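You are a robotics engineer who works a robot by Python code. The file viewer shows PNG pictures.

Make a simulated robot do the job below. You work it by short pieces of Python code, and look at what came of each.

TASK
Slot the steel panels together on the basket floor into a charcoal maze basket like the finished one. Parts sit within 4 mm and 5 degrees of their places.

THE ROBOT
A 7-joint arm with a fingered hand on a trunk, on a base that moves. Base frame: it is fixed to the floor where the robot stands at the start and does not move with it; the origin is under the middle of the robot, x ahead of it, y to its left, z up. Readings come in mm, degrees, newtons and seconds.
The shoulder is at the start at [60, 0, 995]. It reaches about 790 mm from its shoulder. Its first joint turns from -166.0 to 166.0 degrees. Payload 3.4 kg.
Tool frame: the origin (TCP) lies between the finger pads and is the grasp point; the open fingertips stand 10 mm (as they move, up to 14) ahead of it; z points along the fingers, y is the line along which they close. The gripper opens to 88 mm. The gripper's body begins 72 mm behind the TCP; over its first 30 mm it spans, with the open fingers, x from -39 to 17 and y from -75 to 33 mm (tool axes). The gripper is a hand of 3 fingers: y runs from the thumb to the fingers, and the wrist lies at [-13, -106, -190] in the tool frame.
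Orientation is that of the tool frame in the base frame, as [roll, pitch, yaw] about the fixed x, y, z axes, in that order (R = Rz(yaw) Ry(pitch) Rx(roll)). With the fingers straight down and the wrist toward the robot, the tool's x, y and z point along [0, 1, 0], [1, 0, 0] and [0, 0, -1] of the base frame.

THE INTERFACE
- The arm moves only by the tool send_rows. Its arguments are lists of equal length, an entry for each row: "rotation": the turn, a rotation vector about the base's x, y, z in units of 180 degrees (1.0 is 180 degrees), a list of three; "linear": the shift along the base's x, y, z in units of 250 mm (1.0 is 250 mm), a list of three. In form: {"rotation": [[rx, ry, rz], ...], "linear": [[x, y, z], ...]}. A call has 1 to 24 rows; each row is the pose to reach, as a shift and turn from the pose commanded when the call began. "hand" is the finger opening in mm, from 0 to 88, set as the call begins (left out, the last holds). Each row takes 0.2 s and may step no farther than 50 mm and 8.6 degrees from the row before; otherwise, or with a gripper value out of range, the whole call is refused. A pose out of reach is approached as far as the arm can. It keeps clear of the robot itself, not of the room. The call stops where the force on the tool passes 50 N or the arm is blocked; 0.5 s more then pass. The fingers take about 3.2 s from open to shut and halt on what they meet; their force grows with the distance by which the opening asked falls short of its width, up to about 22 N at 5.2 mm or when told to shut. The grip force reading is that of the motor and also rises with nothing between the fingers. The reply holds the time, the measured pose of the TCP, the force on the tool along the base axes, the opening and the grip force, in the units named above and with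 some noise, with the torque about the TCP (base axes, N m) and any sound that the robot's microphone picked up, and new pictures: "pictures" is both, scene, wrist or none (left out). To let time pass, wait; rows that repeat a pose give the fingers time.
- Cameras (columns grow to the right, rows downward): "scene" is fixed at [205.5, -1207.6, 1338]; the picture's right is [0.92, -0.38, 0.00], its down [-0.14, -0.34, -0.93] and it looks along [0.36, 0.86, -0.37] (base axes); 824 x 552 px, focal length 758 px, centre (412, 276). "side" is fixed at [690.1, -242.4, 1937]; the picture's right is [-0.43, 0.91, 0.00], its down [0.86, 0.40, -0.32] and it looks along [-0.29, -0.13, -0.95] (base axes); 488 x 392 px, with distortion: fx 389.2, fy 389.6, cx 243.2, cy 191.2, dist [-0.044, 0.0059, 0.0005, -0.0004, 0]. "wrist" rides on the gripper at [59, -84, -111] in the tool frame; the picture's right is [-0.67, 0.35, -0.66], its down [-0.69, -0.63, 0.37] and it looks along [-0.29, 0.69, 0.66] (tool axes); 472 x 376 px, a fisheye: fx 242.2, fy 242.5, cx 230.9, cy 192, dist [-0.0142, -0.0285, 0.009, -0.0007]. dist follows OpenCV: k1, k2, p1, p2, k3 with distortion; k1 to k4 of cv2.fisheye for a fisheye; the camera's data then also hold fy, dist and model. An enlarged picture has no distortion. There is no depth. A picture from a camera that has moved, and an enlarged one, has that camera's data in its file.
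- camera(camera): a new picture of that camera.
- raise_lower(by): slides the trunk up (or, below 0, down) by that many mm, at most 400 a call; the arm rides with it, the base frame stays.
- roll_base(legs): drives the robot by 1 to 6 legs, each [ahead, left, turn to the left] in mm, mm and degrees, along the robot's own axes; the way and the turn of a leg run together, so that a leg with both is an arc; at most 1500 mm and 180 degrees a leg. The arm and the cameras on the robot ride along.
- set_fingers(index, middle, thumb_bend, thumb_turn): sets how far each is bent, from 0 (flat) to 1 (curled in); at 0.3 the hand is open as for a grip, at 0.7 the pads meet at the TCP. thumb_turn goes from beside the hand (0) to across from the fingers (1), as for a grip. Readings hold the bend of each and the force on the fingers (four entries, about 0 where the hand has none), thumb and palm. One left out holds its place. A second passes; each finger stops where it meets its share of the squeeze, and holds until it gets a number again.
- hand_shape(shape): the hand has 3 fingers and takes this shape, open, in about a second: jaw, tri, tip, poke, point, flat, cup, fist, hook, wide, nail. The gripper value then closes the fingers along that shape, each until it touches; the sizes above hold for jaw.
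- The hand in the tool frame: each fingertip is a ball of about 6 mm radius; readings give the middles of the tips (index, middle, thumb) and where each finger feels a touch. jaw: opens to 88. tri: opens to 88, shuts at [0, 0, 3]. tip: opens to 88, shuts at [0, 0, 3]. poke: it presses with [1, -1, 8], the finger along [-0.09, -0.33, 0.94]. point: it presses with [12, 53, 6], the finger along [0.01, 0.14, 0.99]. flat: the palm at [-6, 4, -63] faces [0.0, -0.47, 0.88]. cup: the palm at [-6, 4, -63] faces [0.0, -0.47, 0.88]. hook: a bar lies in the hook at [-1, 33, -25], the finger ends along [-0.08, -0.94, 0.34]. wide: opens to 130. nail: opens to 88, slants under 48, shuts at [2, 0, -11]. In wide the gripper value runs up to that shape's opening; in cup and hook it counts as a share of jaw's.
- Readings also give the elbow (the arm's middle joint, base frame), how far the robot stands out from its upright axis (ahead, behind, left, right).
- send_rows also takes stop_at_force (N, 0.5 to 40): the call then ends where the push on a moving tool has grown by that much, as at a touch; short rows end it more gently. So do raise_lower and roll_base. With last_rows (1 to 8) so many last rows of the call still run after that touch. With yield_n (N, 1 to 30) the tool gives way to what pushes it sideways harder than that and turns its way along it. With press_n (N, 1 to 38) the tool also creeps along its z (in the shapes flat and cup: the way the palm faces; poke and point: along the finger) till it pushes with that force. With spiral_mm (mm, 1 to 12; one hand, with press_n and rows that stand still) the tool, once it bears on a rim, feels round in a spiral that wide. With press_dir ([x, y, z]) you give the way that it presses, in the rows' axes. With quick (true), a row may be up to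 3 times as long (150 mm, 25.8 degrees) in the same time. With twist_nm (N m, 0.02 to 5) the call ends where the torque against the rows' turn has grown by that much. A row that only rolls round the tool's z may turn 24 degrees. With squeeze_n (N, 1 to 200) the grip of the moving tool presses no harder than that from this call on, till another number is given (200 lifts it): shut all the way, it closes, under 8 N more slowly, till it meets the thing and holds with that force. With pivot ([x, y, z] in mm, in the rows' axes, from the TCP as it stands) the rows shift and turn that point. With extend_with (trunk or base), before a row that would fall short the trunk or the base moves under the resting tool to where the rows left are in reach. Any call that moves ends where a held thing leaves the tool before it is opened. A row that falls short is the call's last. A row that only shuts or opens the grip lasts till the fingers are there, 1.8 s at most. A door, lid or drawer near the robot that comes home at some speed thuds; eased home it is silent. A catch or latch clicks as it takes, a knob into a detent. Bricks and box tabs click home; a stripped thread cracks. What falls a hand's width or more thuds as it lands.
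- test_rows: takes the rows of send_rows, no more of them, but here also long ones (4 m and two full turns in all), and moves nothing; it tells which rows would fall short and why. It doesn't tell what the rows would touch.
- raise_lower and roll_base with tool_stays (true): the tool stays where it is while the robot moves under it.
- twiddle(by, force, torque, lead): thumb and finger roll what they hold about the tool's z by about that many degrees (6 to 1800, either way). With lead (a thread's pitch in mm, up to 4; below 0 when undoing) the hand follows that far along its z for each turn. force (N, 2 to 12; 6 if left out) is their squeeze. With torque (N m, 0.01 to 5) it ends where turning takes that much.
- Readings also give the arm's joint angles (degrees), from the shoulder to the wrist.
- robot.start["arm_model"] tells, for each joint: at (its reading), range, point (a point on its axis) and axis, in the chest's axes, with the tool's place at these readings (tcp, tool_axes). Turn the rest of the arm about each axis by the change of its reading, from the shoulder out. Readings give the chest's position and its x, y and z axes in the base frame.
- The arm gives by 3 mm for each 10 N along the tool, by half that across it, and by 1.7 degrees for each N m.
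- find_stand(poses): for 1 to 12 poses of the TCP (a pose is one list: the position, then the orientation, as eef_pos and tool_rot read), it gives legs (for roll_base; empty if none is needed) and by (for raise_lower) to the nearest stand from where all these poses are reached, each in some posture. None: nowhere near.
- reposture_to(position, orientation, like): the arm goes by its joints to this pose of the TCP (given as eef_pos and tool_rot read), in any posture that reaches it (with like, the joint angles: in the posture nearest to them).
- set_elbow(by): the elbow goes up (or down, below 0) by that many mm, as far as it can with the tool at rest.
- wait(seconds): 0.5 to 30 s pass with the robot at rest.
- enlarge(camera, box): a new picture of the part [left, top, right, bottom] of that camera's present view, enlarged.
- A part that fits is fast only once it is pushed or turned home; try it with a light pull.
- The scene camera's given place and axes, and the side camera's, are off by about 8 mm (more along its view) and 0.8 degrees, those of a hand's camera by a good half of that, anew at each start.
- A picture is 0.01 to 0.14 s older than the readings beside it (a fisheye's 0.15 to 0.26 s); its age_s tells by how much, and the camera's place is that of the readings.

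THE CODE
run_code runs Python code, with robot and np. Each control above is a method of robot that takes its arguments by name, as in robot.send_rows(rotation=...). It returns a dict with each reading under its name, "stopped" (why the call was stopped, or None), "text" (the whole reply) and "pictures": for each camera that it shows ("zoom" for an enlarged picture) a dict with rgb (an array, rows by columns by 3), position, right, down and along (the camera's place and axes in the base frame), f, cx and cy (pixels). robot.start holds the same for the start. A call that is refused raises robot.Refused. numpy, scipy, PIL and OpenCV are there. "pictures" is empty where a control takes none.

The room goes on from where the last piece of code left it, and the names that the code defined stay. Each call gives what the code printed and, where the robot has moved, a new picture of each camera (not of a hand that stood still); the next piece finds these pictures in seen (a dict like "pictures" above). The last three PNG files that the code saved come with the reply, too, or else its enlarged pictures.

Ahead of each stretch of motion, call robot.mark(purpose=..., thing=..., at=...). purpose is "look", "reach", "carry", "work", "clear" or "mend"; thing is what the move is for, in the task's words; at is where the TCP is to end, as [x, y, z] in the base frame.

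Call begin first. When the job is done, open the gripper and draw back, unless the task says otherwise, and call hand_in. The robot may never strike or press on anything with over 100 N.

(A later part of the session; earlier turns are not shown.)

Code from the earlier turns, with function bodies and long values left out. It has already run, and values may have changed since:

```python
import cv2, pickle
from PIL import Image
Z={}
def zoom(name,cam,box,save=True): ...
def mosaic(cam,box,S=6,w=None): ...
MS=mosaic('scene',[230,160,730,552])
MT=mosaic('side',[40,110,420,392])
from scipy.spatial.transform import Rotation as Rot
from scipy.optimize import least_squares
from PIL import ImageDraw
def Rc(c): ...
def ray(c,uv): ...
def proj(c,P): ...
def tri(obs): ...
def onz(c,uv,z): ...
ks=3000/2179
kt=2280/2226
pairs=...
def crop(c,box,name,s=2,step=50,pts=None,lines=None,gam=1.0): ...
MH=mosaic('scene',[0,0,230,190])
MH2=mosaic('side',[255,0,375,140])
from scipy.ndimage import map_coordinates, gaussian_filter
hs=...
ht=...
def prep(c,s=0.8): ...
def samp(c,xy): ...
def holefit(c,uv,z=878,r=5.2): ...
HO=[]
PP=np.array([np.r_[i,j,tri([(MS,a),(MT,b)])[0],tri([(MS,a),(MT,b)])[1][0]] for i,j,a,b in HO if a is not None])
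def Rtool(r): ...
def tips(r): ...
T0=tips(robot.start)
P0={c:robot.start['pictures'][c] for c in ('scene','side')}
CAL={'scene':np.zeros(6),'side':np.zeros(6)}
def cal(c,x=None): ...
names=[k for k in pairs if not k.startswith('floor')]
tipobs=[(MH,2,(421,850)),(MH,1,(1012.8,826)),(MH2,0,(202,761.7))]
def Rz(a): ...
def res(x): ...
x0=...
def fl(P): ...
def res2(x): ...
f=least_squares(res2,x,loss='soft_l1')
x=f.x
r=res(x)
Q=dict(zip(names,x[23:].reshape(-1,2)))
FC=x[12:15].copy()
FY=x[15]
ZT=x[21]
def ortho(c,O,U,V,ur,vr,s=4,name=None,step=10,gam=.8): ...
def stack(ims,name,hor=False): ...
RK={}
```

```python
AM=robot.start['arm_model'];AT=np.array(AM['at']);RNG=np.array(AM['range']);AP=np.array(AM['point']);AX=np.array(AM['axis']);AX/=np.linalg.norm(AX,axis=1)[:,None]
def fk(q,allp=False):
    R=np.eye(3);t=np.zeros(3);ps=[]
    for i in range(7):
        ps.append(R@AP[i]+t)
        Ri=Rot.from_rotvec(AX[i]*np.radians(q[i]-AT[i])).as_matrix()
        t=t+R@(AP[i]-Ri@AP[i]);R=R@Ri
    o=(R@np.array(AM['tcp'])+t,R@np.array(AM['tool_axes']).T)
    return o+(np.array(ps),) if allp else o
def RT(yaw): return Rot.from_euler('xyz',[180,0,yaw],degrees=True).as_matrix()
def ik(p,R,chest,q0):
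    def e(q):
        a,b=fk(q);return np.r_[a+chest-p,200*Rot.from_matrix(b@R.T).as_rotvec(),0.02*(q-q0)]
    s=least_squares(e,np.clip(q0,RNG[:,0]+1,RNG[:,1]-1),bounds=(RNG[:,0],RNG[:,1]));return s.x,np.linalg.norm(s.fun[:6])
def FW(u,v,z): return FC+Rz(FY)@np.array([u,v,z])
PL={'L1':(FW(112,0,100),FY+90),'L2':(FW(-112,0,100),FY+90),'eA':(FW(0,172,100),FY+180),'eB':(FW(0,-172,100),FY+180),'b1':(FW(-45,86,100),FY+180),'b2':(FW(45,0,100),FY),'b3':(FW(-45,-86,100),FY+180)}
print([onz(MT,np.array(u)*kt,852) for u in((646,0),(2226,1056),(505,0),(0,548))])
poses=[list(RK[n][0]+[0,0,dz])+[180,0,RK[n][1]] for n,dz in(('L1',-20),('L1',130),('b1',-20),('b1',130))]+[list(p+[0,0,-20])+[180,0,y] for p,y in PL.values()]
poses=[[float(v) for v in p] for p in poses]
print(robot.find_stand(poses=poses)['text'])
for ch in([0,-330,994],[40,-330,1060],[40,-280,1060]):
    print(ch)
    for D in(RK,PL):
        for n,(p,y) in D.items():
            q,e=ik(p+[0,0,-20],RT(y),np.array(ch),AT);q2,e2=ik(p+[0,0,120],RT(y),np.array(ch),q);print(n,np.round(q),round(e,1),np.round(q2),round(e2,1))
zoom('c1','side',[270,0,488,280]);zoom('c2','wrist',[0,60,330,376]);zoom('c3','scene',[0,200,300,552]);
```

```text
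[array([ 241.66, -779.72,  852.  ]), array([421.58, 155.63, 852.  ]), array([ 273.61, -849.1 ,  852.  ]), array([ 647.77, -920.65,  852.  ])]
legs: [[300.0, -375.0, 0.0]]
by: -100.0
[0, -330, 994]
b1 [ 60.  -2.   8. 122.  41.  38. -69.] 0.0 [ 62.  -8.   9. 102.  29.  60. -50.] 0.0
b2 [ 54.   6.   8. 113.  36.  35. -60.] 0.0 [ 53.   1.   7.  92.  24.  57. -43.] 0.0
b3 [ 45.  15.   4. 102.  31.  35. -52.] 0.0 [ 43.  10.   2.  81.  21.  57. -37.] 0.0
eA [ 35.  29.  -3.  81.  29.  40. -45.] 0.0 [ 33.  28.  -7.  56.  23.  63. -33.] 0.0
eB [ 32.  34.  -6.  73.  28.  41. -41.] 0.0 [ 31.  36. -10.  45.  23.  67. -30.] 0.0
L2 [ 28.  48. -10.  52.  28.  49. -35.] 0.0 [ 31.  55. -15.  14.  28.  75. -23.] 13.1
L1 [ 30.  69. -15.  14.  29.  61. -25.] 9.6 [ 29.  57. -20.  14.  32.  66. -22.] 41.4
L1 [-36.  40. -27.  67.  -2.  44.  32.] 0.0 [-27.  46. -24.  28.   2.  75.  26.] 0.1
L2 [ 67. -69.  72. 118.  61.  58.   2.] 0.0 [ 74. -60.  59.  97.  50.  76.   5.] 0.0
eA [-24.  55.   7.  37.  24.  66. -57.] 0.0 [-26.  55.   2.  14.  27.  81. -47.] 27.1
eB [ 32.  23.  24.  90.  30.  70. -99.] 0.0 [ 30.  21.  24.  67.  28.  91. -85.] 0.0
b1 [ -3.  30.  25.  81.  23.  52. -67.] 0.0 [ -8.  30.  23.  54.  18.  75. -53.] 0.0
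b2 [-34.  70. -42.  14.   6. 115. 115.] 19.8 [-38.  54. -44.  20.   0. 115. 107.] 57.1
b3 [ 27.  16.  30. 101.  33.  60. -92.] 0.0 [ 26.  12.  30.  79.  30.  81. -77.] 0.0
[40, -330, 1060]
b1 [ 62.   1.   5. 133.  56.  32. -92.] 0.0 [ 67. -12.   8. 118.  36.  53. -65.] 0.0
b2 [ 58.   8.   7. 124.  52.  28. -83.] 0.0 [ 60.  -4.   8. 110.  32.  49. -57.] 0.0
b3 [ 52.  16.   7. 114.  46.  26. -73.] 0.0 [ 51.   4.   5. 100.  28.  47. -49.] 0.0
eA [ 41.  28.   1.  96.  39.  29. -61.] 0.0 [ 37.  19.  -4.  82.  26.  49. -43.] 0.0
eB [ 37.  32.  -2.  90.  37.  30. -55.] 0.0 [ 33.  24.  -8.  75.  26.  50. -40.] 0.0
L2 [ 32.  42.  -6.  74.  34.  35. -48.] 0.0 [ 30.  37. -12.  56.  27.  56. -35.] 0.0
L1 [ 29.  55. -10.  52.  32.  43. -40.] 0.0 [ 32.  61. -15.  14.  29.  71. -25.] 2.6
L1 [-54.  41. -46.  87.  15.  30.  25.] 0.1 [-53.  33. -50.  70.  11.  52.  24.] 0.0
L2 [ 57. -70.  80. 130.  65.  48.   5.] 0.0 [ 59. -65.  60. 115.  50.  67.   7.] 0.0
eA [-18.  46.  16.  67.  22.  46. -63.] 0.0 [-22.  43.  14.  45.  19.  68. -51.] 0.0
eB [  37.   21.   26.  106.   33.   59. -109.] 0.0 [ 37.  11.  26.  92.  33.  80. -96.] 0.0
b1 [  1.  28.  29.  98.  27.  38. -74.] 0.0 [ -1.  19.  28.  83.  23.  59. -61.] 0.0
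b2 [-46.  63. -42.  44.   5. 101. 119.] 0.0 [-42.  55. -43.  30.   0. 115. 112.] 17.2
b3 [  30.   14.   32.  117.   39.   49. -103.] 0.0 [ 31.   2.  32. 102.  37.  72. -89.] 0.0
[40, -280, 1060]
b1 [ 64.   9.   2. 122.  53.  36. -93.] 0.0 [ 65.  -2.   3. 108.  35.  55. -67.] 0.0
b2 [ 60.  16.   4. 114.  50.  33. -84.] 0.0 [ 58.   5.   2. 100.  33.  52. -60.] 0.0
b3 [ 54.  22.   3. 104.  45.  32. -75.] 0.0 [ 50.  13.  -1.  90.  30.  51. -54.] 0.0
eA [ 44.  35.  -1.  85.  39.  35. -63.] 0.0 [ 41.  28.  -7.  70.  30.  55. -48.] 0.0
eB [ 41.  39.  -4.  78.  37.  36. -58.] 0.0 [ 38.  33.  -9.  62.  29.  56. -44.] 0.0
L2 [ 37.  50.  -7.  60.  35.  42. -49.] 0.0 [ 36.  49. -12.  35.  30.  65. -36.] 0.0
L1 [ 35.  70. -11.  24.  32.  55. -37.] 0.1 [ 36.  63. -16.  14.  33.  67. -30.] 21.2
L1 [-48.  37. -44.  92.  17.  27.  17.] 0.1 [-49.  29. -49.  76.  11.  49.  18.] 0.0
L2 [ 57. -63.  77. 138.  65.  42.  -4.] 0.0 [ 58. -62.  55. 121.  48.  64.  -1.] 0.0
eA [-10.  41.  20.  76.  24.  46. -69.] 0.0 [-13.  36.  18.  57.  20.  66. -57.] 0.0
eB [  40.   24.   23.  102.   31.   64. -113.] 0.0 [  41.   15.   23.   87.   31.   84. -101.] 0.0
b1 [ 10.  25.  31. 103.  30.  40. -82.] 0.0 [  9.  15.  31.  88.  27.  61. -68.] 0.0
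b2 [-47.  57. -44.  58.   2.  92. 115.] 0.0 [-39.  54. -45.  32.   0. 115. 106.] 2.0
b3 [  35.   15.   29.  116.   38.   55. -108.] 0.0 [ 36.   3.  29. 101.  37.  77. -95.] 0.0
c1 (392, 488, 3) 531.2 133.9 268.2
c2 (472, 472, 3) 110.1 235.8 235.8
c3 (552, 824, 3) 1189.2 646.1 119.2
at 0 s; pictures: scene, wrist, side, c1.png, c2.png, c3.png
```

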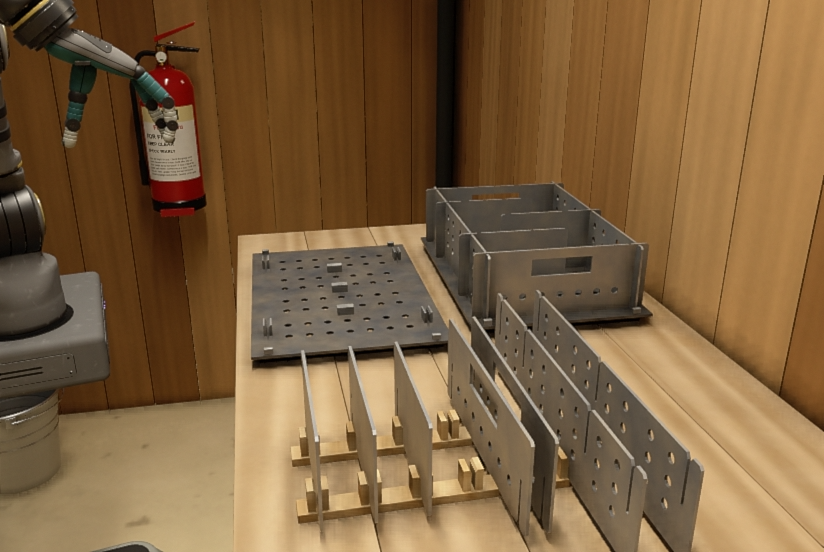

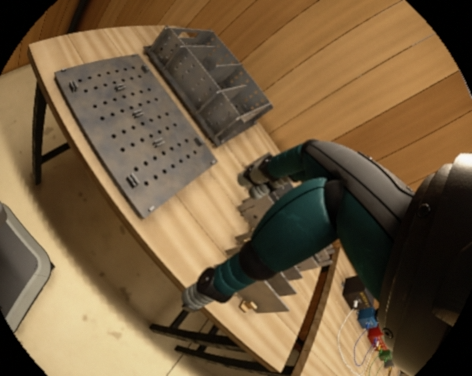

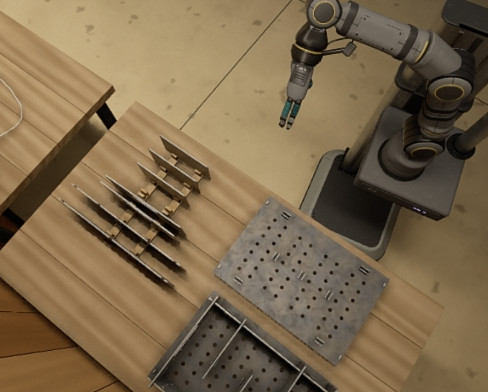

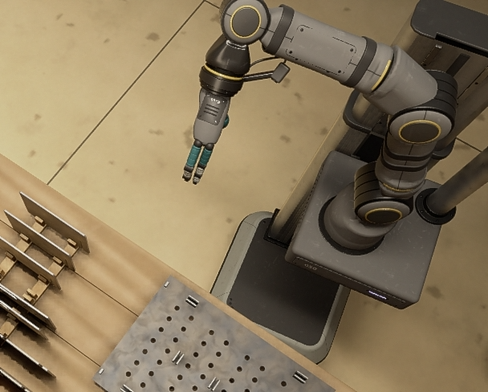

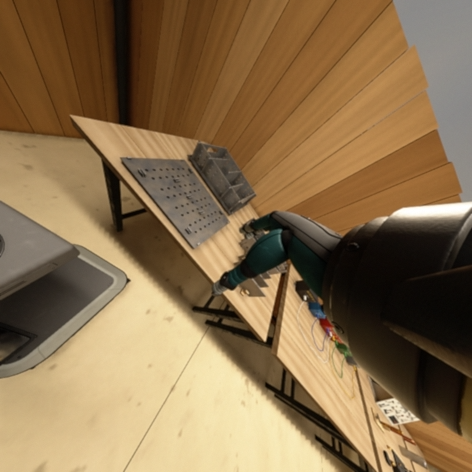

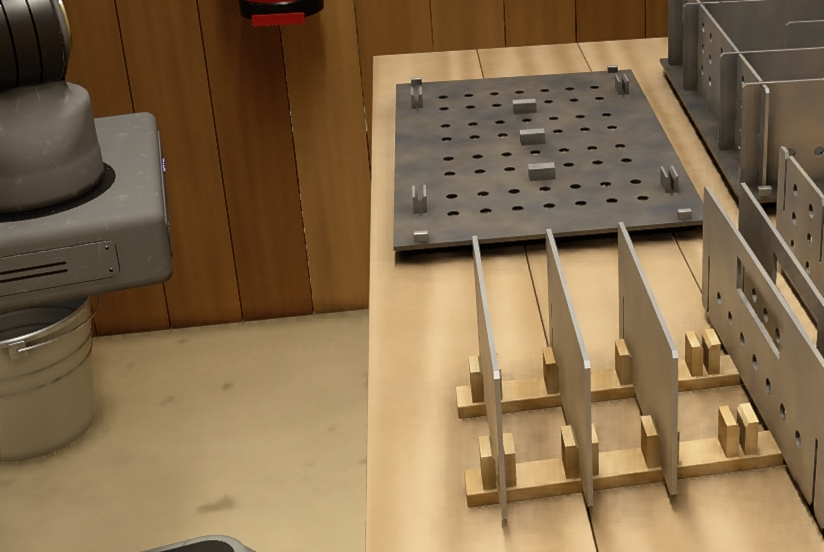

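```python
for k,n in(('c1','side'),('c3','scene')): Z[k]['cam']=n;cal(Z[k])
print([onz(Z['c1'],u,838) for u in((290,248),(414,303),(335,152))],[onz(Z['c3'],u,838) for u in((163,215),(152,113))])
print([onz(Z['c2'],u,0) for u in((192,307),(206,322),(120,231),(130,278))])
for ch in([80,-300,1060],[80,-280,1080],[90,-300,1100]):
    print(ch)
    for D in(RK,PL):
        for n,(p,y) in D.items():
            if D is RK and n not in('b1','L1'):continue
            q,e=ik(p+[0,0,-20],RT(y),np.array(ch),np.array([0,20,0,90,10,50,0.]));q2,e2=ik(p+[0,0,110],RT(y),np.array(ch),q);print(n,np.round(q),round(e,1),np.round(q2),round(e2,1))
```

```text
[array([ 173.25, -106.35,  838.  ]), array([181.41, 175.95, 838.  ]), array([-100.36,  -90.93,  838.  ])] [array([ 176.06, -114.14,  838.  ]), array([173.87, 168.81, 838.  ])]
[array([ 309.71, -781.61,    0.  ]), array([ 267.65, -999.65,    0.  ]), array([485.23, 157.81,   0.  ]), array([ 250.94, -186.7 ,    0.  ])]
[80, -300, 1060]
b1 [  38.    3.  -30.  131.   57.   39. -100.] 0.0 [ 42. -11. -23. 118.  32.  54. -70.] 0.0
L1 [ 42.  50.   6.  60.  20.  39. -41.] 0.0 [ 40.  48.   3.  39.  16.  61. -32.] 0.0
L1 [-41.  25. -27. 101. -19.  25.  47.] 0.0 [-40.  16. -25.  88. -15.  46.  37.] 0.0
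L2 [ 33. -36.  72. 141.  10.  27.  46.] 0.0 [ 23. -41.  49. 126.   9.  52.  35.] 0.0
eA [ -1.  38.  36.  86.  11.  38. -59.] 0.0 [ -3.  31.  36.  71.  10.  57. -50.] 0.0
eB [  25.   14.    5.  114.   40.   64. -120.] 0.0 [  25.    4.    5.  101.   37.   83. -106.] 0.0
b1 [ 13.  20.  38. 111.  32.  36. -80.] 0.0 [ 14.   8.  38.  98.  30.  56. -68.] 0.0
b2 [-48.  46. -31.  70.  -8.  89. 125.] 0.0 [-46.  42. -33.  53. -11. 109. 116.] 0.0
b3 [   8.    5.    2.  126.   46.   55. -114.] 0.0 [  9.  -6.   3. 112.  39.  74. -96.] 0.0
[80, -280, 1080]
b1 [  46.   10.  -24.  127.   62.   40. -107.] 0.0 [ 48.  -5. -20. 116.  37.  53. -76.] 0.0
L1 [ 44.  55.   7.  54.  19.  40. -42.] 0.0 [ 42.  54.   4.  33.  16.  61. -33.] 0.0
L1 [-44.  28. -32. 104. -10.  20.  39.] 0.0 [-44.  16. -33.  93. -11.  41.  33.] 0.0
L2 [ 36. -36.  73. 146.  14.  22.  42.] 0.0 [ 24. -43.  48. 132.  13.  48.  30.] 0.0
eA [  4.  40.  39.  90.  10.  35. -62.] 0.0 [  3.  30.  40.  77.  11.  54. -54.] 0.0
eB [  31.   18.    9.  113.   38.   63. -123.] 0.0 [  31.    6.    8.  102.   36.   82. -110.] 0.0
b1 [ 29.  27.  54. 114.  19.  31. -75.] 0.0 [ 35.  10.  58. 103.  27.  53. -70.] 0.0
b2 [-48.  46. -32.  75.  -8.  84. 124.] 0.0 [-47.  39. -35.  62. -12. 103. 116.] 0.0
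b3 [  14.    8.    4.  126.   47.   54. -119.] 0.0 [  14.   -5.    5.  115.   39.   73. -101.] 0.0
[90, -300, 1100]
b1 [  45.    9.  -25.  133.   68.   38. -114.] 0.1 [ 49.  -9. -19. 124.  38.  49. -79.] 0.0
L1 [ 46.  51.  10.  65.  19.  33. -44.] 0.0 [ 43.  44.   7.  53.  16.  51. -35.] 0.0
L1 [-52.  31. -39. 106.  -4.  17.  38.] 0.0 [-55.  18. -42.  96.  -9.  38.  35.] 0.0
L2 [-19.  -4.  29. 145. -61.  35. 112.] 0.1 [-31. -22.  15. 133. -33.  52.  75.] 0.0
eA [  2.  42.  40.  90.   6.  31. -58.] 0.0 [  2.  31.  42.  80.   8.  49. -51.] 0.0
eB [  31.   18.   10.  118.   40.   58. -125.] 0.0 [  31.    4.   10.  109.   37.   77. -111.] 0.0
b1 [ 30.  34.  60. 115.   5.  25. -62.] 0.0 [ 44.  19.  75. 106.  14.  46. -60.] 0.0
b2 [-51.  48. -32.  76.  -6.  83. 127.] 0.0 [-50.  40. -35.  65. -10. 101. 120.] 0.0
b3 [  13.    9.    7.  130.   50.   49. -121.] 0.0 [  14.   -6.    8.  120.   41.   68. -101.] 0.0
at 0 s; pictures: none, as the robot has not moved
```

```python
TH=1.5
def profile(L,top=(),bot=()):
    c=3;sw=1.9;mw=4.6;md=5;h=L/2
    p=[(-h+c,-100)]
    for s in sorted(bot):p+=[(s-mw,-100),(s-sw,-100+md),(s-sw,-49.6),(s+sw,-49.6),(s+sw,-100+md),(s+mw,-100)]
    p+=[(h-c,-100),(h,-100+c),(h,-c),(h-c,0)]
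    for s in sorted(top)[::-1]:p+=[(s+mw,0),(s+sw,-md),(s+sw,-50.4),(s-sw,-50.4),(s-sw,-md),(s-mw,0)]
    p+=[(-h+c,0),(-h,-c),(-h,-100+c)]
    return np.array(p,float)
def circ(u,v,r=5.3): a=-np.arange(12)*np.pi/6;return np.c_[u+r*np.cos(a),v+r*np.sin(a)]
LH=[circ(s*u,v) for s in(-1,1) for u in(25,61,111,147) for v in(-20,-44,-68)]
SH={'L1':[profile(380,top=(-172,0,172))]+LH,'L2':[profile(380,top=(-172,-86,86,172))]+LH,
'e':[profile(260,bot=(-112,112)),np.array([(-45,-14),(45,-14),(45,-40),(-45,-40.)])]+[circ(28*i,-70) for i in range(-3,4)],'b':[profile(170,bot=(67,))]}
MOD={}
for k,polys in SH.items():
    mask=np.zeros((1200,4200),np.uint8)
    for i,p in enumerate(polys):cv2.fillPoly(mask,[np.round((p+[210,110])*10).astype(np.int32)],1 if i==0 else 0)
    mask=cv2.erode(mask,np.ones((3,3),np.uint8))
    P=[];D=[]
    for i,p in enumerate(polys):
        for a,b in zip(p,np.roll(p,-1,0)):
            l=np.linalg.norm(b-a);n=max(1,int(l/(3 if l<110 else 4)));d=(b-a)/l
            for t in(np.arange(n)+.5)/n:
                q=a+t*(b-a)
                for w in(-TH,TH):P.append((q[0],w,q[1]));D.append((d[0],0,d[1]))
            if i==0:
                for w in(-.5,.5):P.append((a[0],w,a[1]));D.append((0,1,0))
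    MOD[k]=(np.array(P),np.array(D),mask)
def kind(n): return n if n[0]=='L' else n[0]
# pose: (position of the top middle, R) with local x along, y across, z up
def mkpose(p,yaw,lean=0,pitch=0): return (np.array(p,float),Rot.from_euler('xyz',[lean,pitch,yaw],degrees=True).as_matrix())
def hidden(Pw,cpos,world):
    h=np.zeros(len(Pw),bool)
    for n,(p,R) in world.items():
        a=(Pw-p)@R;c=(cpos-p)@R;d=c-a;d/=np.linalg.norm(d,axis=1)[:,None]
        dy=np.where(abs(d[:,1])<1e-5,1e-5,d[:,1]);t1=(-TH+.03-a[:,1])/dy;t2=(TH-.03-a[:,1])/dy
        lo=np.maximum(np.minimum(t1,t2),.3);hi=np.minimum(np.maximum(t1,t2),800);ok=hi>lo
        for s in np.linspace(0,1,9):
            q=a+d*(lo+s*(hi-lo))[:,None];ix=np.round((q[:,0]+210)*10).astype(int);iy=np.round((q[:,2]+110)*10).astype(int)
            h|=ok&(MOD[kind(n)][2][np.clip(iy,0,1199),np.clip(ix,0,4199)]>0)
    return h
def robot_balls(r):
    p=np.array(r['eef_pos']);R=Rtool(r);B=[]
    def cap(a,b,ra,rb):
        for t in np.linspace(0,1,10):B.append(np.r_[a+(b-a)*t,ra+(rb-ra)*t])
    W=lambda v:p+R@np.array(v,float);ft=r['fingertips']
    for k,m,b in((0,(8,28,-25),(10,20,-70)),(1,(-12,30,-25),(-14,20,-70)),(2,(3,-22,-25),(8,-35,-80))):cap(W(ft[k]),W(m),9,13);cap(W(m),W(b),13,15)
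    cap(W((-3,10,-70)),W((-10,-60,-115)),28,35);cap(W((-13,-62,-130)),W((-13,-106,-190)),50,65)
    ps=fk(r['joint angles'],True)[2]@np.array(r['chest axes'])+r['chest position'];cap(ps[5],ps[3],60,70);cap(ps[3],ps[1],70,70)
    return np.array(B)
def hid_robot(Pw,cpos,B):
    d=cpos-Pw;d/=np.linalg.norm(d,axis=1)[:,None];v=B[None,:,:3]-Pw[:,None];t=np.maximum((v*d[:,None]).sum(-1),0)
    return (np.linalg.norm(v-t[...,None]*d[:,None],axis=-1)<B[None,:,3]).any(1)
def vis(c,n,pose,world,B=None):
    P,D,_=MOD[kind(n)];Pw=pose[0]+P@pose[1].T;w=dict(world);w[n]=pose
    ok=~hidden(Pw,c['position'],w)
    if B is not None: ok&=~hid_robot(Pw,c['position'],B)
    uv=proj(c,Pw);H,W=c['rgb'].shape[:2];ok&=(uv[:,0]>8)&(uv[:,0]<W-8)&(uv[:,1]>8)&(uv[:,1]<H-8)
    if 'valid' in c: ok&=c['valid'][np.clip(uv[:,1].astype(int),0,H-1),np.clip(uv[:,0].astype(int),0,W-1)]>0
    t=proj(c,Pw+.5*D@pose[1].T)-uv;t/=np.linalg.norm(t,axis=1)[:,None]
    return P[ok],uv[ok],np.c_[t[:,1],-t[:,0]][ok]
def gradprof(c,uv,nn,k):
    s=np.arange(-k,k+.01,.25);t=np.c_[-nn[:,1],nn[:,0]]
    v=sum(samp(c,uv[:,None]+s[None,:,None]*nn[:,None]+o*t[:,None]) for o in(-1.2,0,1.2))/3
    g=np.sqrt((gaussian_filter(np.gradient(v,axis=1)*4,(0,2,0))**2).mean(-1));return s,g
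def match(c,uv,nn,k,thr=1.6):
    s,g=gradprof(c,uv,nn,k);pk=(g[:,1:-1]>g[:,:-2])&(g[:,1:-1]>=g[:,2:])&(g[:,1:-1]>thr)
    sc=np.where(pk,np.minimum(g[:,1:-1],8)**.5*np.exp(-.5*(s[1:-1]/(k*.6))**2),0);i=sc.argmax(1)+1;ok=sc.max(1)>0
    a=np.arange(len(i));den=g[a,i-1]-2*g[a,i]+g[a,i+1];o=s[i]+.25*.5*(g[a,i-1]-g[a,i+1])/np.where(abs(den)<1e-9,-1,den)
    return uv+nn*o[:,None],ok
def bump(pose,x): return (pose[0]+pose[1]@x[:3],pose[1]@Rot.from_rotvec(np.radians(x[3:])).as_matrix())
def coarse(n,pose,cams,world,B=None,rng=(4,4,4,3,1.5,2)):
    from scipy.optimize import differential_evolution
    dat=[]
    for c in cams:
        P,uv,nn=vis(c,n,pose,world,B)
        if len(P)==0: continue
        s,g=gradprof(c,uv,nn,70 if c['cam']=='scene' else 35);g=gaussian_filter(np.clip(g-1,0,5),(0,5));dat.append((c,P,uv,nn,s,g))
    def cost(x):
        p,R=bump(pose,x);t=0
        for c,P,uv,nn,s,g in dat:
            o=((proj(c,p+P@R.T)-uv)*nn).sum(1);i=np.clip(np.round((o-s[0])*4).astype(int),0,len(s)-1);t-=g[np.arange(len(i)),i].mean()
        return t
    s=differential_evolution(cost,[(-a,a) for a in rng],popsize=20,maxiter=120,tol=.003,seed=1,polish=False,x0=np.zeros(6));return bump(pose,s.x)
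def fit(n,pose,cams,world,B=None,ks=(4,3,2.5,2),out=False):
    for k in ks:
        dat=[]
        for c in cams:
            P,uv,nn=vis(c,n,pose,world,B)
            if len(P)==0: continue
            m,ok=match(c,uv,nn,k);dat.append((c,P[ok],m[ok],nn[ok],len(P)))
        def e(x):
            p,R=bump(pose,x);return np.concatenate([((proj(c,p+P@R.T)-m)*nn).sum(1) for c,P,m,nn,_ in dat]+[x*.02])
        s=least_squares(e,np.zeros(6),loss='cauchy',f_scale=k/5);pose=bump(pose,s.x)
    q=[(len(d[1]),d[4]) for d in dat],round(float(np.median(abs(s.fun))),2)
    return (pose,q,dat) if out else (pose,q)
def eul(pose): return Rot.from_matrix(pose[1]).as_euler('xyz',degrees=True)
WORLD={n:mkpose(*RK[n]) for n in RK}
for n in RK:
    WORLD[n],q=fit(n,WORLD[n],[MS,MT],WORLD);print(n,WORLD[n][0],eul(WORLD[n]),q)
def overlay(c,ns,world,B=None,s=None,pad=60,maxs=1100):
    U=np.concatenate([vis(c,n,world[n],world,B)[1] for n in ns]);H,W=c['rgb'].shape[:2]
    l,t=np.maximum(U.min(0)-pad,0).astype(int);r,b=np.minimum(U.max(0)+pad,[W,H]).astype(int)
    s=s or min(2,maxs/max(r-l,b-t));im=Image.fromarray((255*(c['rgb'][t:b,l:r]/255.)**.8).astype(np.uint8)).resize((int((r-l)*s),int((b-t)*s)),Image.LANCZOS);d=ImageDraw.Draw(im)
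    for u in (U-[l,t]+.5)*s: d.point((int(u[0]),int(u[1])),fill=(0,255,0));d.point((int(u[0]),int(u[1])+1),fill=(0,255,0))
    return im
overlay(MS,RK,WORLD,maxs=1900).save('c1.png')
```

```text
b1 [ 360.69 -581.76  960.31] [ 0.02  0.22 79.15] ([(233, 263), (261, 276)], 0.21)
b2 [ 409.83 -591.07  960.22] [ 0.08  0.28 79.12] ([(222, 263), (260, 265)], 0.34)
b3 [ 459.26 -599.94  959.72] [ 0.07  0.37 79.02] ([(164, 264), (245, 264)], 0.25)
eA [ 533.63 -613.43  959.58] [ 0.1  -0.05 80.4 ] ([(548, 565), (468, 521)], 0.28)
eB [ 557.96 -617.75  959.51] [ 0.07 -0.06 79.19] ([(377, 391), (463, 520)], 0.31)
L2 [ 607.03 -627.32  959.7 ] [ 0.12 -0.07 79.2 ] ([(809, 845), (768, 932)], 0.37)
L1 [ 656.33 -636.63  959.61] [ 0.18 -0.08 79.22] ([(628, 663), (611, 801)], 0.37)
at 0 s; pictures: c1.png
```

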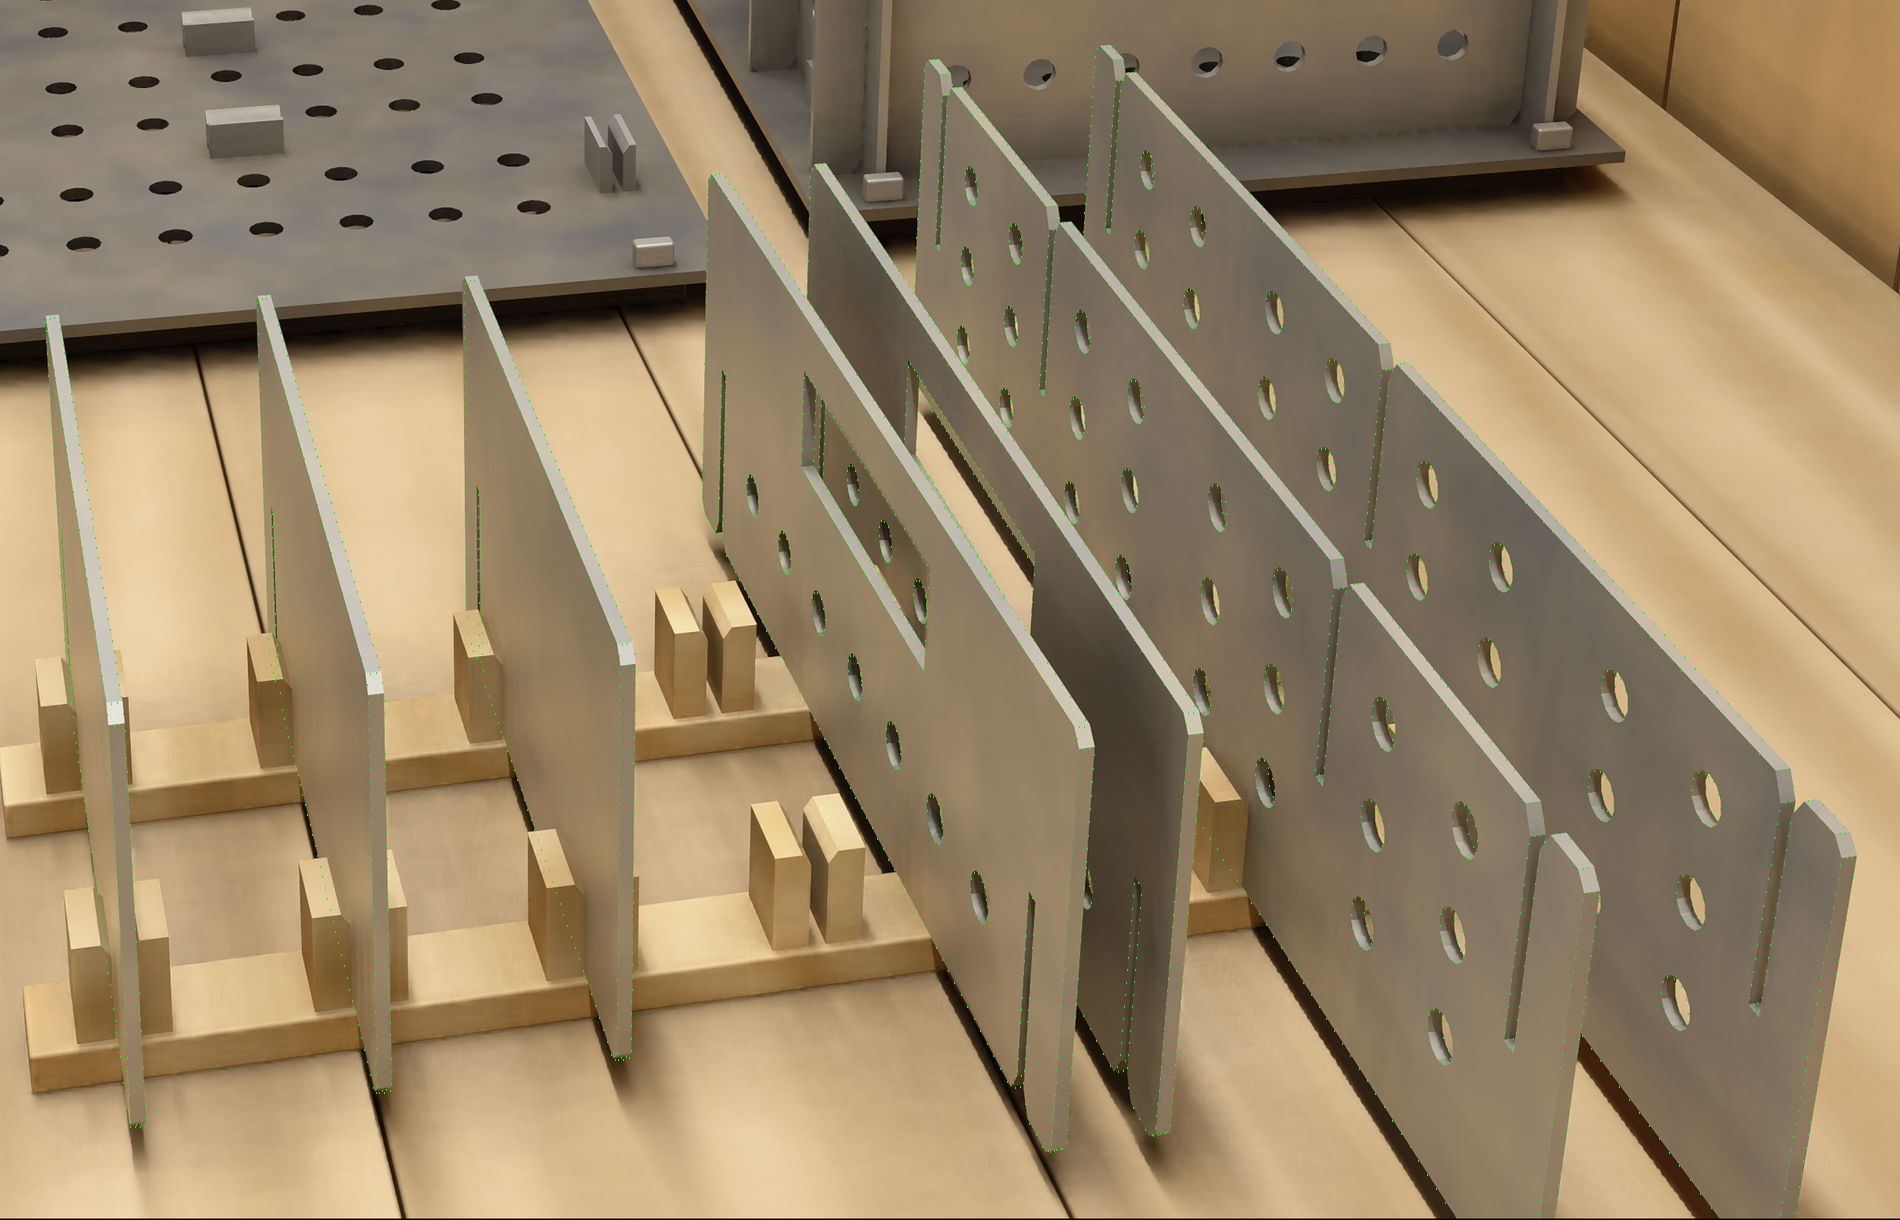

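```python
def BA():
    global FC,FY,ZT
    dats={n:fit(n,WORLD[n],[MS,MT],WORLD,ks=(3,),out=True)[2] for n in RK};ns=list(RK)
    vs=np.array([-147,-111,-61,-25,25,61,111,147.]);HL=np.array([[(i-3)*28,vs[j],0] for i,j,a,b in HO]);ia=[k for k,h in enumerate(HO) if h[2] is not None]
    HA=np.array([HO[k][2] for k in ia]);HB=np.array([h[3] for h in HO])
    def e(x):
        for m in[MS,MT]+[t[0] for t in TIPS]:cal(m,x[:6] if m['cam']=='scene' else x[6:12])
        Pq=x[12:15]+HL@Rz(x[15]).T
        r=[x[:3]/5,x[3:6]/.5,x[6:9]/5,x[9:12]/.5,(proj(MS,Pq[ia])-HA).ravel()/.3,(proj(MT,Pq)-HB).ravel()/.3]
        for k,n in enumerate(ns):
            p,R=mkpose([x[18+3*k],x[19+3*k],x[16]],x[20+3*k])
            for c,P,m,nn,_ in dats[n]:
                if n[0]=='b':P=P+np.c_[np.sign(P[:,0])*x[17],0*P[:,:2]]
                r.append(((proj(c,p+P@R.T)-m)*nn).sum(1)/.8)
        for m,P,uv in TIPS:r.append((proj(m,P)[0]-uv)/(3 if m['cam']=='scene' else 2))
        return np.concatenate(r)
    x0=np.r_[CAL['scene'],CAL['side'],FC,FY,ZT,0,np.concatenate([np.r_[WORLD[n][0][:2],eul(WORLD[n])[2]] for n in ns])]
    s=least_squares(e,x0,loss='soft_l1');x=s.x;r=e(x)
    CAL['scene']=x[:6].copy();CAL['side']=x[6:12].copy();FC=x[12:15].copy();FY=x[15];ZT=x[16]
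    for k,n in enumerate(ns):WORLD[n]=mkpose([x[18+3*k],x[19+3*k],x[16]],x[20+3*k]);RK[n]=(WORLD[n][0].copy(),x[20+3*k])
    print(x[:12],x[12:18],'\n',x[18:].reshape(-1,3),np.median(abs(r)),r[-2*len(TIPS):])
TIPS=[(m,T0[k],np.array(uv)) for m,k,uv in tipobs]
BA();BA()
for n in RK:
    p,q=fit(n,WORLD[n],[MS,MT],WORLD);print(n,p[0]-WORLD[n][0],eul(p),q)
def cliplines():
    L=[]
    for u in(-112,112):
        for v in(-129,129):
            for s in(-1,1):L.append([FW(u+s*a,v+b,16) for a,b in((3.9,-12),(6,-12),(6,12),(3.9,12),(3.9,-12))])
    return L
crop(MS,(100,880,400,1230),'c1',3,lines=[proj(MS,np.array(l)) for l in cliplines()]);crop(MS,(920,470,1270,1020),'c2',2.5,lines=[proj(MS,np.array(l)) for l in cliplines()])
```

```text
[  3.37   4.71 -10.39  -0.04   0.01   0.03   1.26  -1.28   1.88  -0.11  -0.11  -0.41] [ 524.28 -151.06  869.52  -11.84  960.41   -0.09] 
 [[ 361.13 -580.57   79.17]
 [ 410.19 -589.96   79.17]
 [ 459.29 -599.35   79.14]
 [ 533.35 -613.27   80.38]
 [ 557.56 -617.73   79.16]
 [ 606.59 -627.16   79.16]
 [ 655.79 -636.41   79.16]] 0.3651344467444678 [-1.51 -0.42  1.21  0.41  0.03  0.42]
[  3.4    4.39 -10.38  -0.04   0.02   0.03   1.02  -1.38   1.63  -0.1   -0.12  -0.41] [ 524.24 -151.07  869.43  -11.83  960.45    0.02] 
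 [[ 361.11 -580.61   79.17]
 [ 410.17 -589.99   79.17]
 [ 459.24 -599.4    79.16]
 [ 533.24 -613.59   80.39]
 [ 557.43 -618.08   79.16]
 [ 606.45 -627.51   79.16]
 [ 655.62 -636.8    79.16]] 0.33548940490576556 [-1.39 -0.39  1.24  0.41  0.06  0.35]
b1 [-0.02  0.04  0.  ] [-0.03 -0.   79.17] ([(237, 263), (263, 276)], 0.13)
b2 [-0.02 -0.    0.01] [-0.02  0.   79.17] ([(233, 263), (261, 265)], 0.15)
b3 [-0.01  0.03  0.  ] [-0.03  0.01 79.17] ([(222, 264), (251, 264)], 0.18)
eA [ 0.01  0.03 -0.06] [-0.01  0.01 80.38] ([(546, 564), (503, 521)], 0.24)
eB [ 0.03  0.1  -0.05] [-0.04 -0.02 79.16] ([(378, 390), (487, 520)], 0.25)
L2 [-0.06 -0.1   0.13] [ 0.04  0.01 79.15] ([(822, 842), (853, 936)], 0.32)
L1 [ 0.07  0.1  -0.08] [-0.01 -0.02 79.17] ([(640, 661), (672, 801)], 0.33)
at 0 s; pictures: c1.png, c2.png
```

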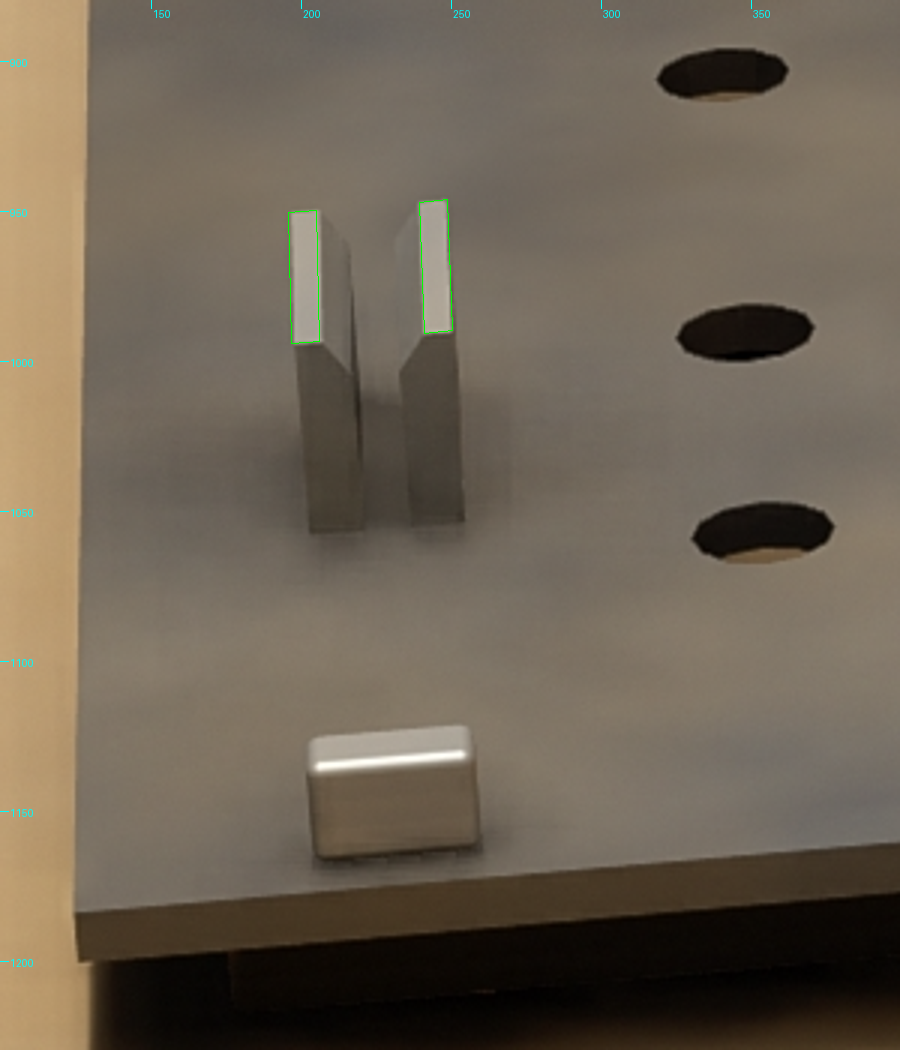

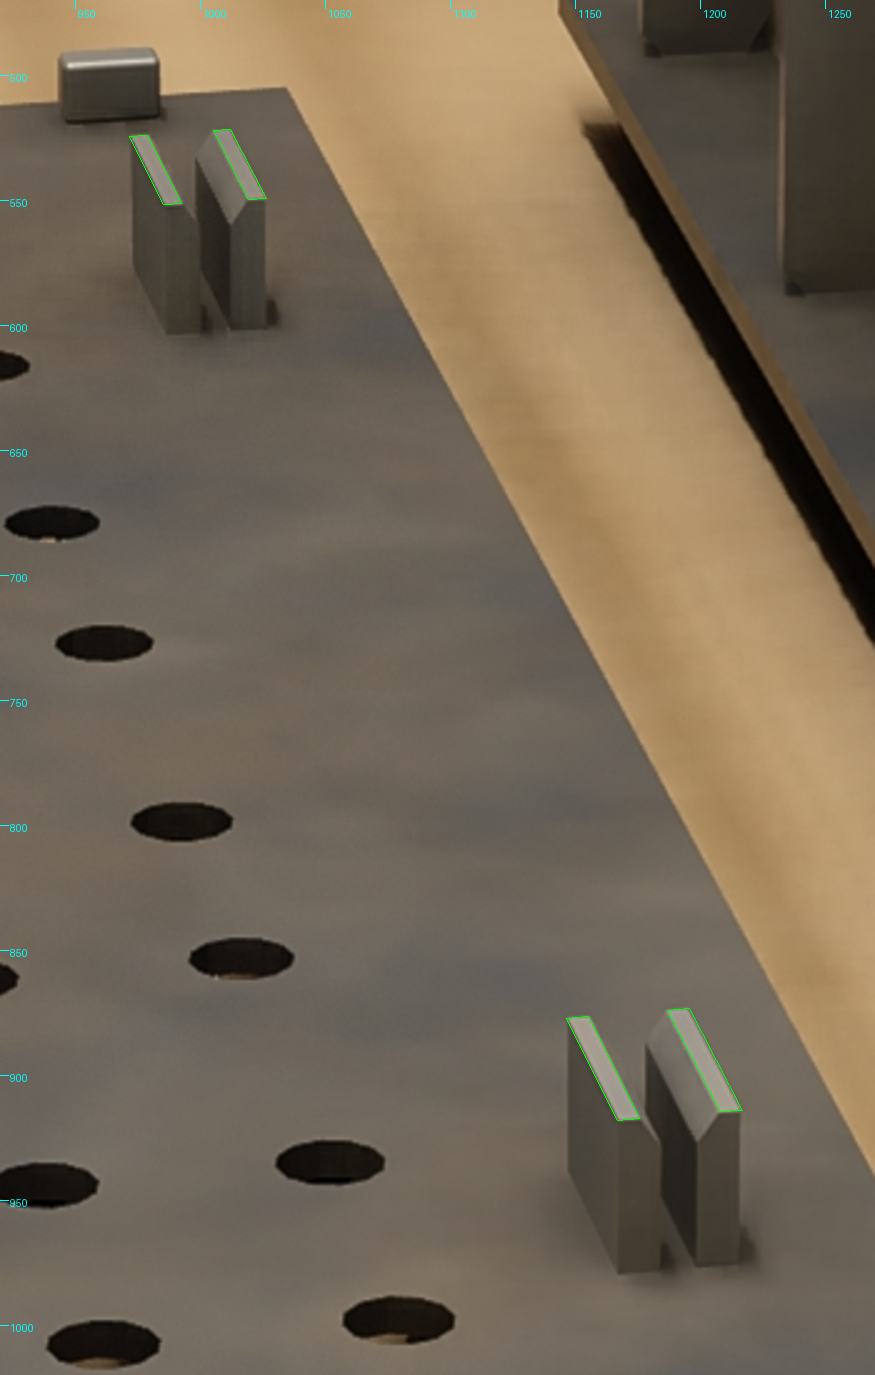

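```python
PL={'L1':(FW(112,0,100),FY+90),'L2':(FW(-112,0,100),FY+90),'eA':(FW(0,172,100),FY+180),'eB':(FW(0,-172,100),FY+180),'b1':(FW(-45,86,100),FY+180),'b2':(FW(45,0,100),FY),'b3':(FW(-45,-86,100),FY+180)}
LAST=robot.start
def show(r):
    global LAST;LAST=r
    print({k:r.get(k) for k in('stopped','time_s','eef_pos','tool_rot','force','wrist_torque','gripper_width','grasp_force','finger forces','fingertips','joint angles')})
    ex=[l for l in r['text'].split('\n') if l.split(':')[0] not in robot.start];print(ex)
    return r
def mark(pu,th,at): robot.mark(purpose=pu,thing=th,at=[float(v) for v in at])
mark('reach','long steel panel with the middle slot',RK['L1'][0]+[0,0,-18])
r=show(robot.roll_base(legs=[[75,-300,0]]));print(r['robot x, y, heading'],r['chest position'])
if not r['stopped']:
    r=show(robot.raise_lower(by=50));print(r['text'])
```

```text
{'stopped': None, 'time_s': 2.2, 'eef_pos': [305.8, -633.0, 1165.5], 'tool_rot': [179.9, 0.0, 90.2], 'force': [-0.2, -0.5, -0.1], 'wrist_torque': [0.01, -0.01, -0.01], 'gripper_width': 87.5, 'grasp_force': 0.1, 'finger forces': [0.0, 0.0, 0.0, 0.0, 0.1, 0.0], 'fingertips': [[5.9, 49.4, 2.8], [-9.4, 50.1, 3.5], [0.0, -50.2, 1.3]], 'joint angles': [73.5, 4.6, -6.3, 72.4, 37.0, 94.3, -74.0]}
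[]
[73.4, -305.3, 0.1] [72.7, -302.5, 994.5]
{'stopped': None, 'time_s': 3.5, 'eef_pos': [306.1, -634.7, 1215.4], 'tool_rot': [179.9, 0.0, 90.2], 'force': [-1.0, -1.0, 0.4], 'wrist_torque': [0.02, 0.0, 0.02], 'gripper_width': 87.5, 'grasp_force': 0.0, 'finger forces': [0.0, 0.0, 0.0, 0.0, 0.0, 0.0], 'fingertips': [[5.9, 49.4, 2.8], [-9.4, 50.1, 3.5], [0.0, -50.2, 1.3]], 'joint angles': [74.3, 4.6, -5.4, 72.5, 36.9, 94.1, -74.0]}
[]
time_s: 3.5
eef_pos: [306.1, -634.7, 1215.4]
tool_rot: [179.9, 0.0, 90.2]
force: [-1.0, -1.0, 0.4]
wrist_torque: [0.02, 0.0, 0.02]
gripper_width: 87.5
grasp_force: 0.0
shape: jaw
bend: [0.3, 0.3, 0.3, 0.97]
finger forces: [0.0, 0.0, 0.0, 0.0, 0.0, 0.0]
fingertips: [[5.9, 49.4, 2.8], [-9.4, 50.1, 3.5], [0.0, -50.2, 1.3]]
joint angles: [74.3, 4.6, -5.4, 72.5, 36.9, 94.1, -74.0]
elbow: [146.9, -353.5, 1302.3]
trunk travel left (down, up): [-518.0, 72.0]
robot x, y, heading: [73.4, -305.1, 0.1]
stands out: [295.0, 256.0, 266.0, 387.0]
chest position: [74.8, -303.8, 1044.6]
chest axes: [[1.0, 0.0013, 0.0008], [-0.0013, 1.0, 0.0], [-0.0008, 0.0, 1.0]]
at 3 s; pictures: scene, wrist, side
```

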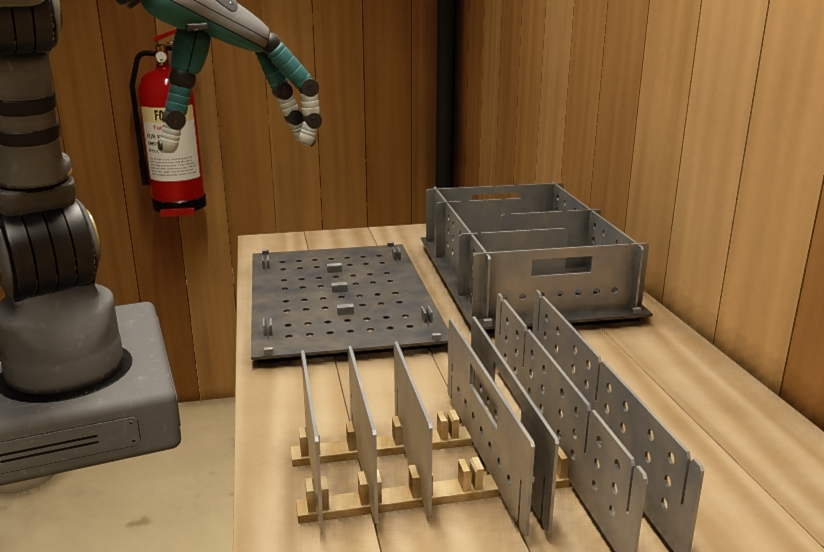

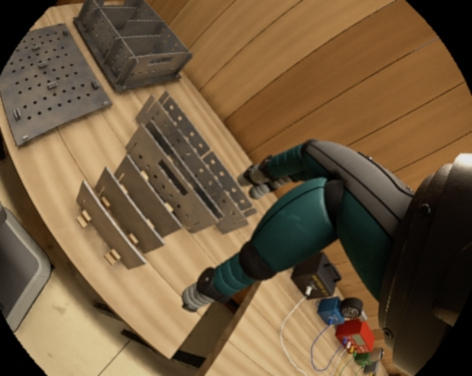

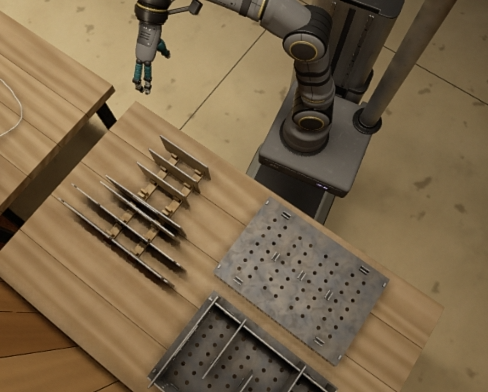

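```python
def snap(cam,pts,pad=10,S=6):
    b=P0[cam];H,W=b['rgb'].shape[:2];c=cal(dict(cam=cam,f=b['f'],cx=b['cx'],cy=b['cy']));uv=proj(c,np.array(pts))
    l,t=np.maximum(uv.min(0)-pad,0).astype(int);r_,b_=np.minimum(uv.max(0)+pad+1,[W,H]).astype(int)
    tw,th=int(W/S)+1,int(H/S)+1
    if r_-l<tw:l=int(np.clip((l+r_-tw)//2,0,W-tw));r_=l+tw
    if b_-t<th:t=int(np.clip((t+b_-th)//2,0,H-th));b_=t+th
    if r_-l==tw:r_-=1
    if b_-t==th:b_-=1
    m=mosaic(cam,[int(l),int(t),int(r_),int(b_)],S);m['cam']=cam
    m['valid']=cv2.erode((m['rgb'].max(-1)>0).astype(np.uint8),np.ones((13,13),np.uint8));return cal(m)
def corners(n,pose):
    h={'L':190,'e':130,'b':85}[n[0]];return pose[0]+np.array([(a,0,z) for a in(-h,h) for z in(0,-100)])@pose[1].T
def tipview(r,s=(2,3)):
    T=tips(r);a=snap('scene',T,12);b=snap('side',T,12)
    crop(a,(0,0,a['rgb'].shape[1],a['rgb'].shape[0]),'c1',s[0],pts=proj(a,T),gam=.8);crop(b,(0,0,b['rgb'].shape[1],b['rgb'].shape[0]),'c2',s[1],pts=proj(b,T),step=20,gam=.8);return a,b
def pathrows(wps,Rg=None,n=None,v=150,rad=40,r0=None,rs=(0,1)):
    r0=r0 or LAST;p0=np.array(r0['eef_pos']);W=[p0]+[np.array(w,float) for w in wps];P=[W[0]]
    for a,b,c in zip(W,W[1:],W[2:]):
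        la,lc=np.linalg.norm(a-b),np.linalg.norm(c-b);A=b+(a-b)*min(rad/la,.5);C=b+(c-b)*min(rad/lc,.5)
        P+=[(1-t)**2*A+2*t*(1-t)*b+t*t*C for t in np.linspace(0,1,12)]
    P=np.array(P+[W[-1]]);s=np.r_[0,np.cumsum(np.linalg.norm(np.diff(P,axis=0),axis=1))]
    rv=np.zeros(3) if Rg is None else np.degrees(Rot.from_matrix(Rg@Rtool(r0).T).as_rotvec())
    n=n or int(np.clip(np.ceil(max(s[-1]/v/.2*1.25,np.linalg.norm(rv)/5/(rs[1]-rs[0]))),2,24))
    t=(np.arange(n)+.5)/n;w=np.sin(np.pi/2*np.clip(np.minimum(t,1-t)/.25,0,1));u=np.cumsum(w)/w.sum()
    L=np.array([np.interp(u*s[-1],s,P[:,k]) for k in range(3)]).T-p0;ur=np.clip((u-rs[0])/(rs[1]-rs[0]),0,1)
    return dict(rotation=(ur[:,None]*rv/180).tolist(),linear=(L/250).tolist())
def rel(d,rv=(0,0,0),n=3,hold=0):
    u=np.r_[np.arange(1,n+1)/n,np.ones(hold)][:,None];return dict(rotation=(u*np.array(rv)/180).tolist(),linear=(u*np.array(d)/250).tolist())
r1=LAST;A1,B1=tipview(r1,(1.5,3))
rows=pathrows([RK['L1'][0]+[0,0,70],RK['L1'][0]+[0,0,20]],RT(RK['L1'][1]),v=190)
print(len(rows['linear']),robot.test_rows(**rows)['text'])
```

```text
15 every row is in reach
fingertips at the last pose, as now bent (base frame): [[705.0, -640.0, 979.0], [704.0, -654.0, 978.0], [607.0, -626.0, 980.0]]
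at 3 s; pictures: scene, wrist, side, c1.png, c2.png
```

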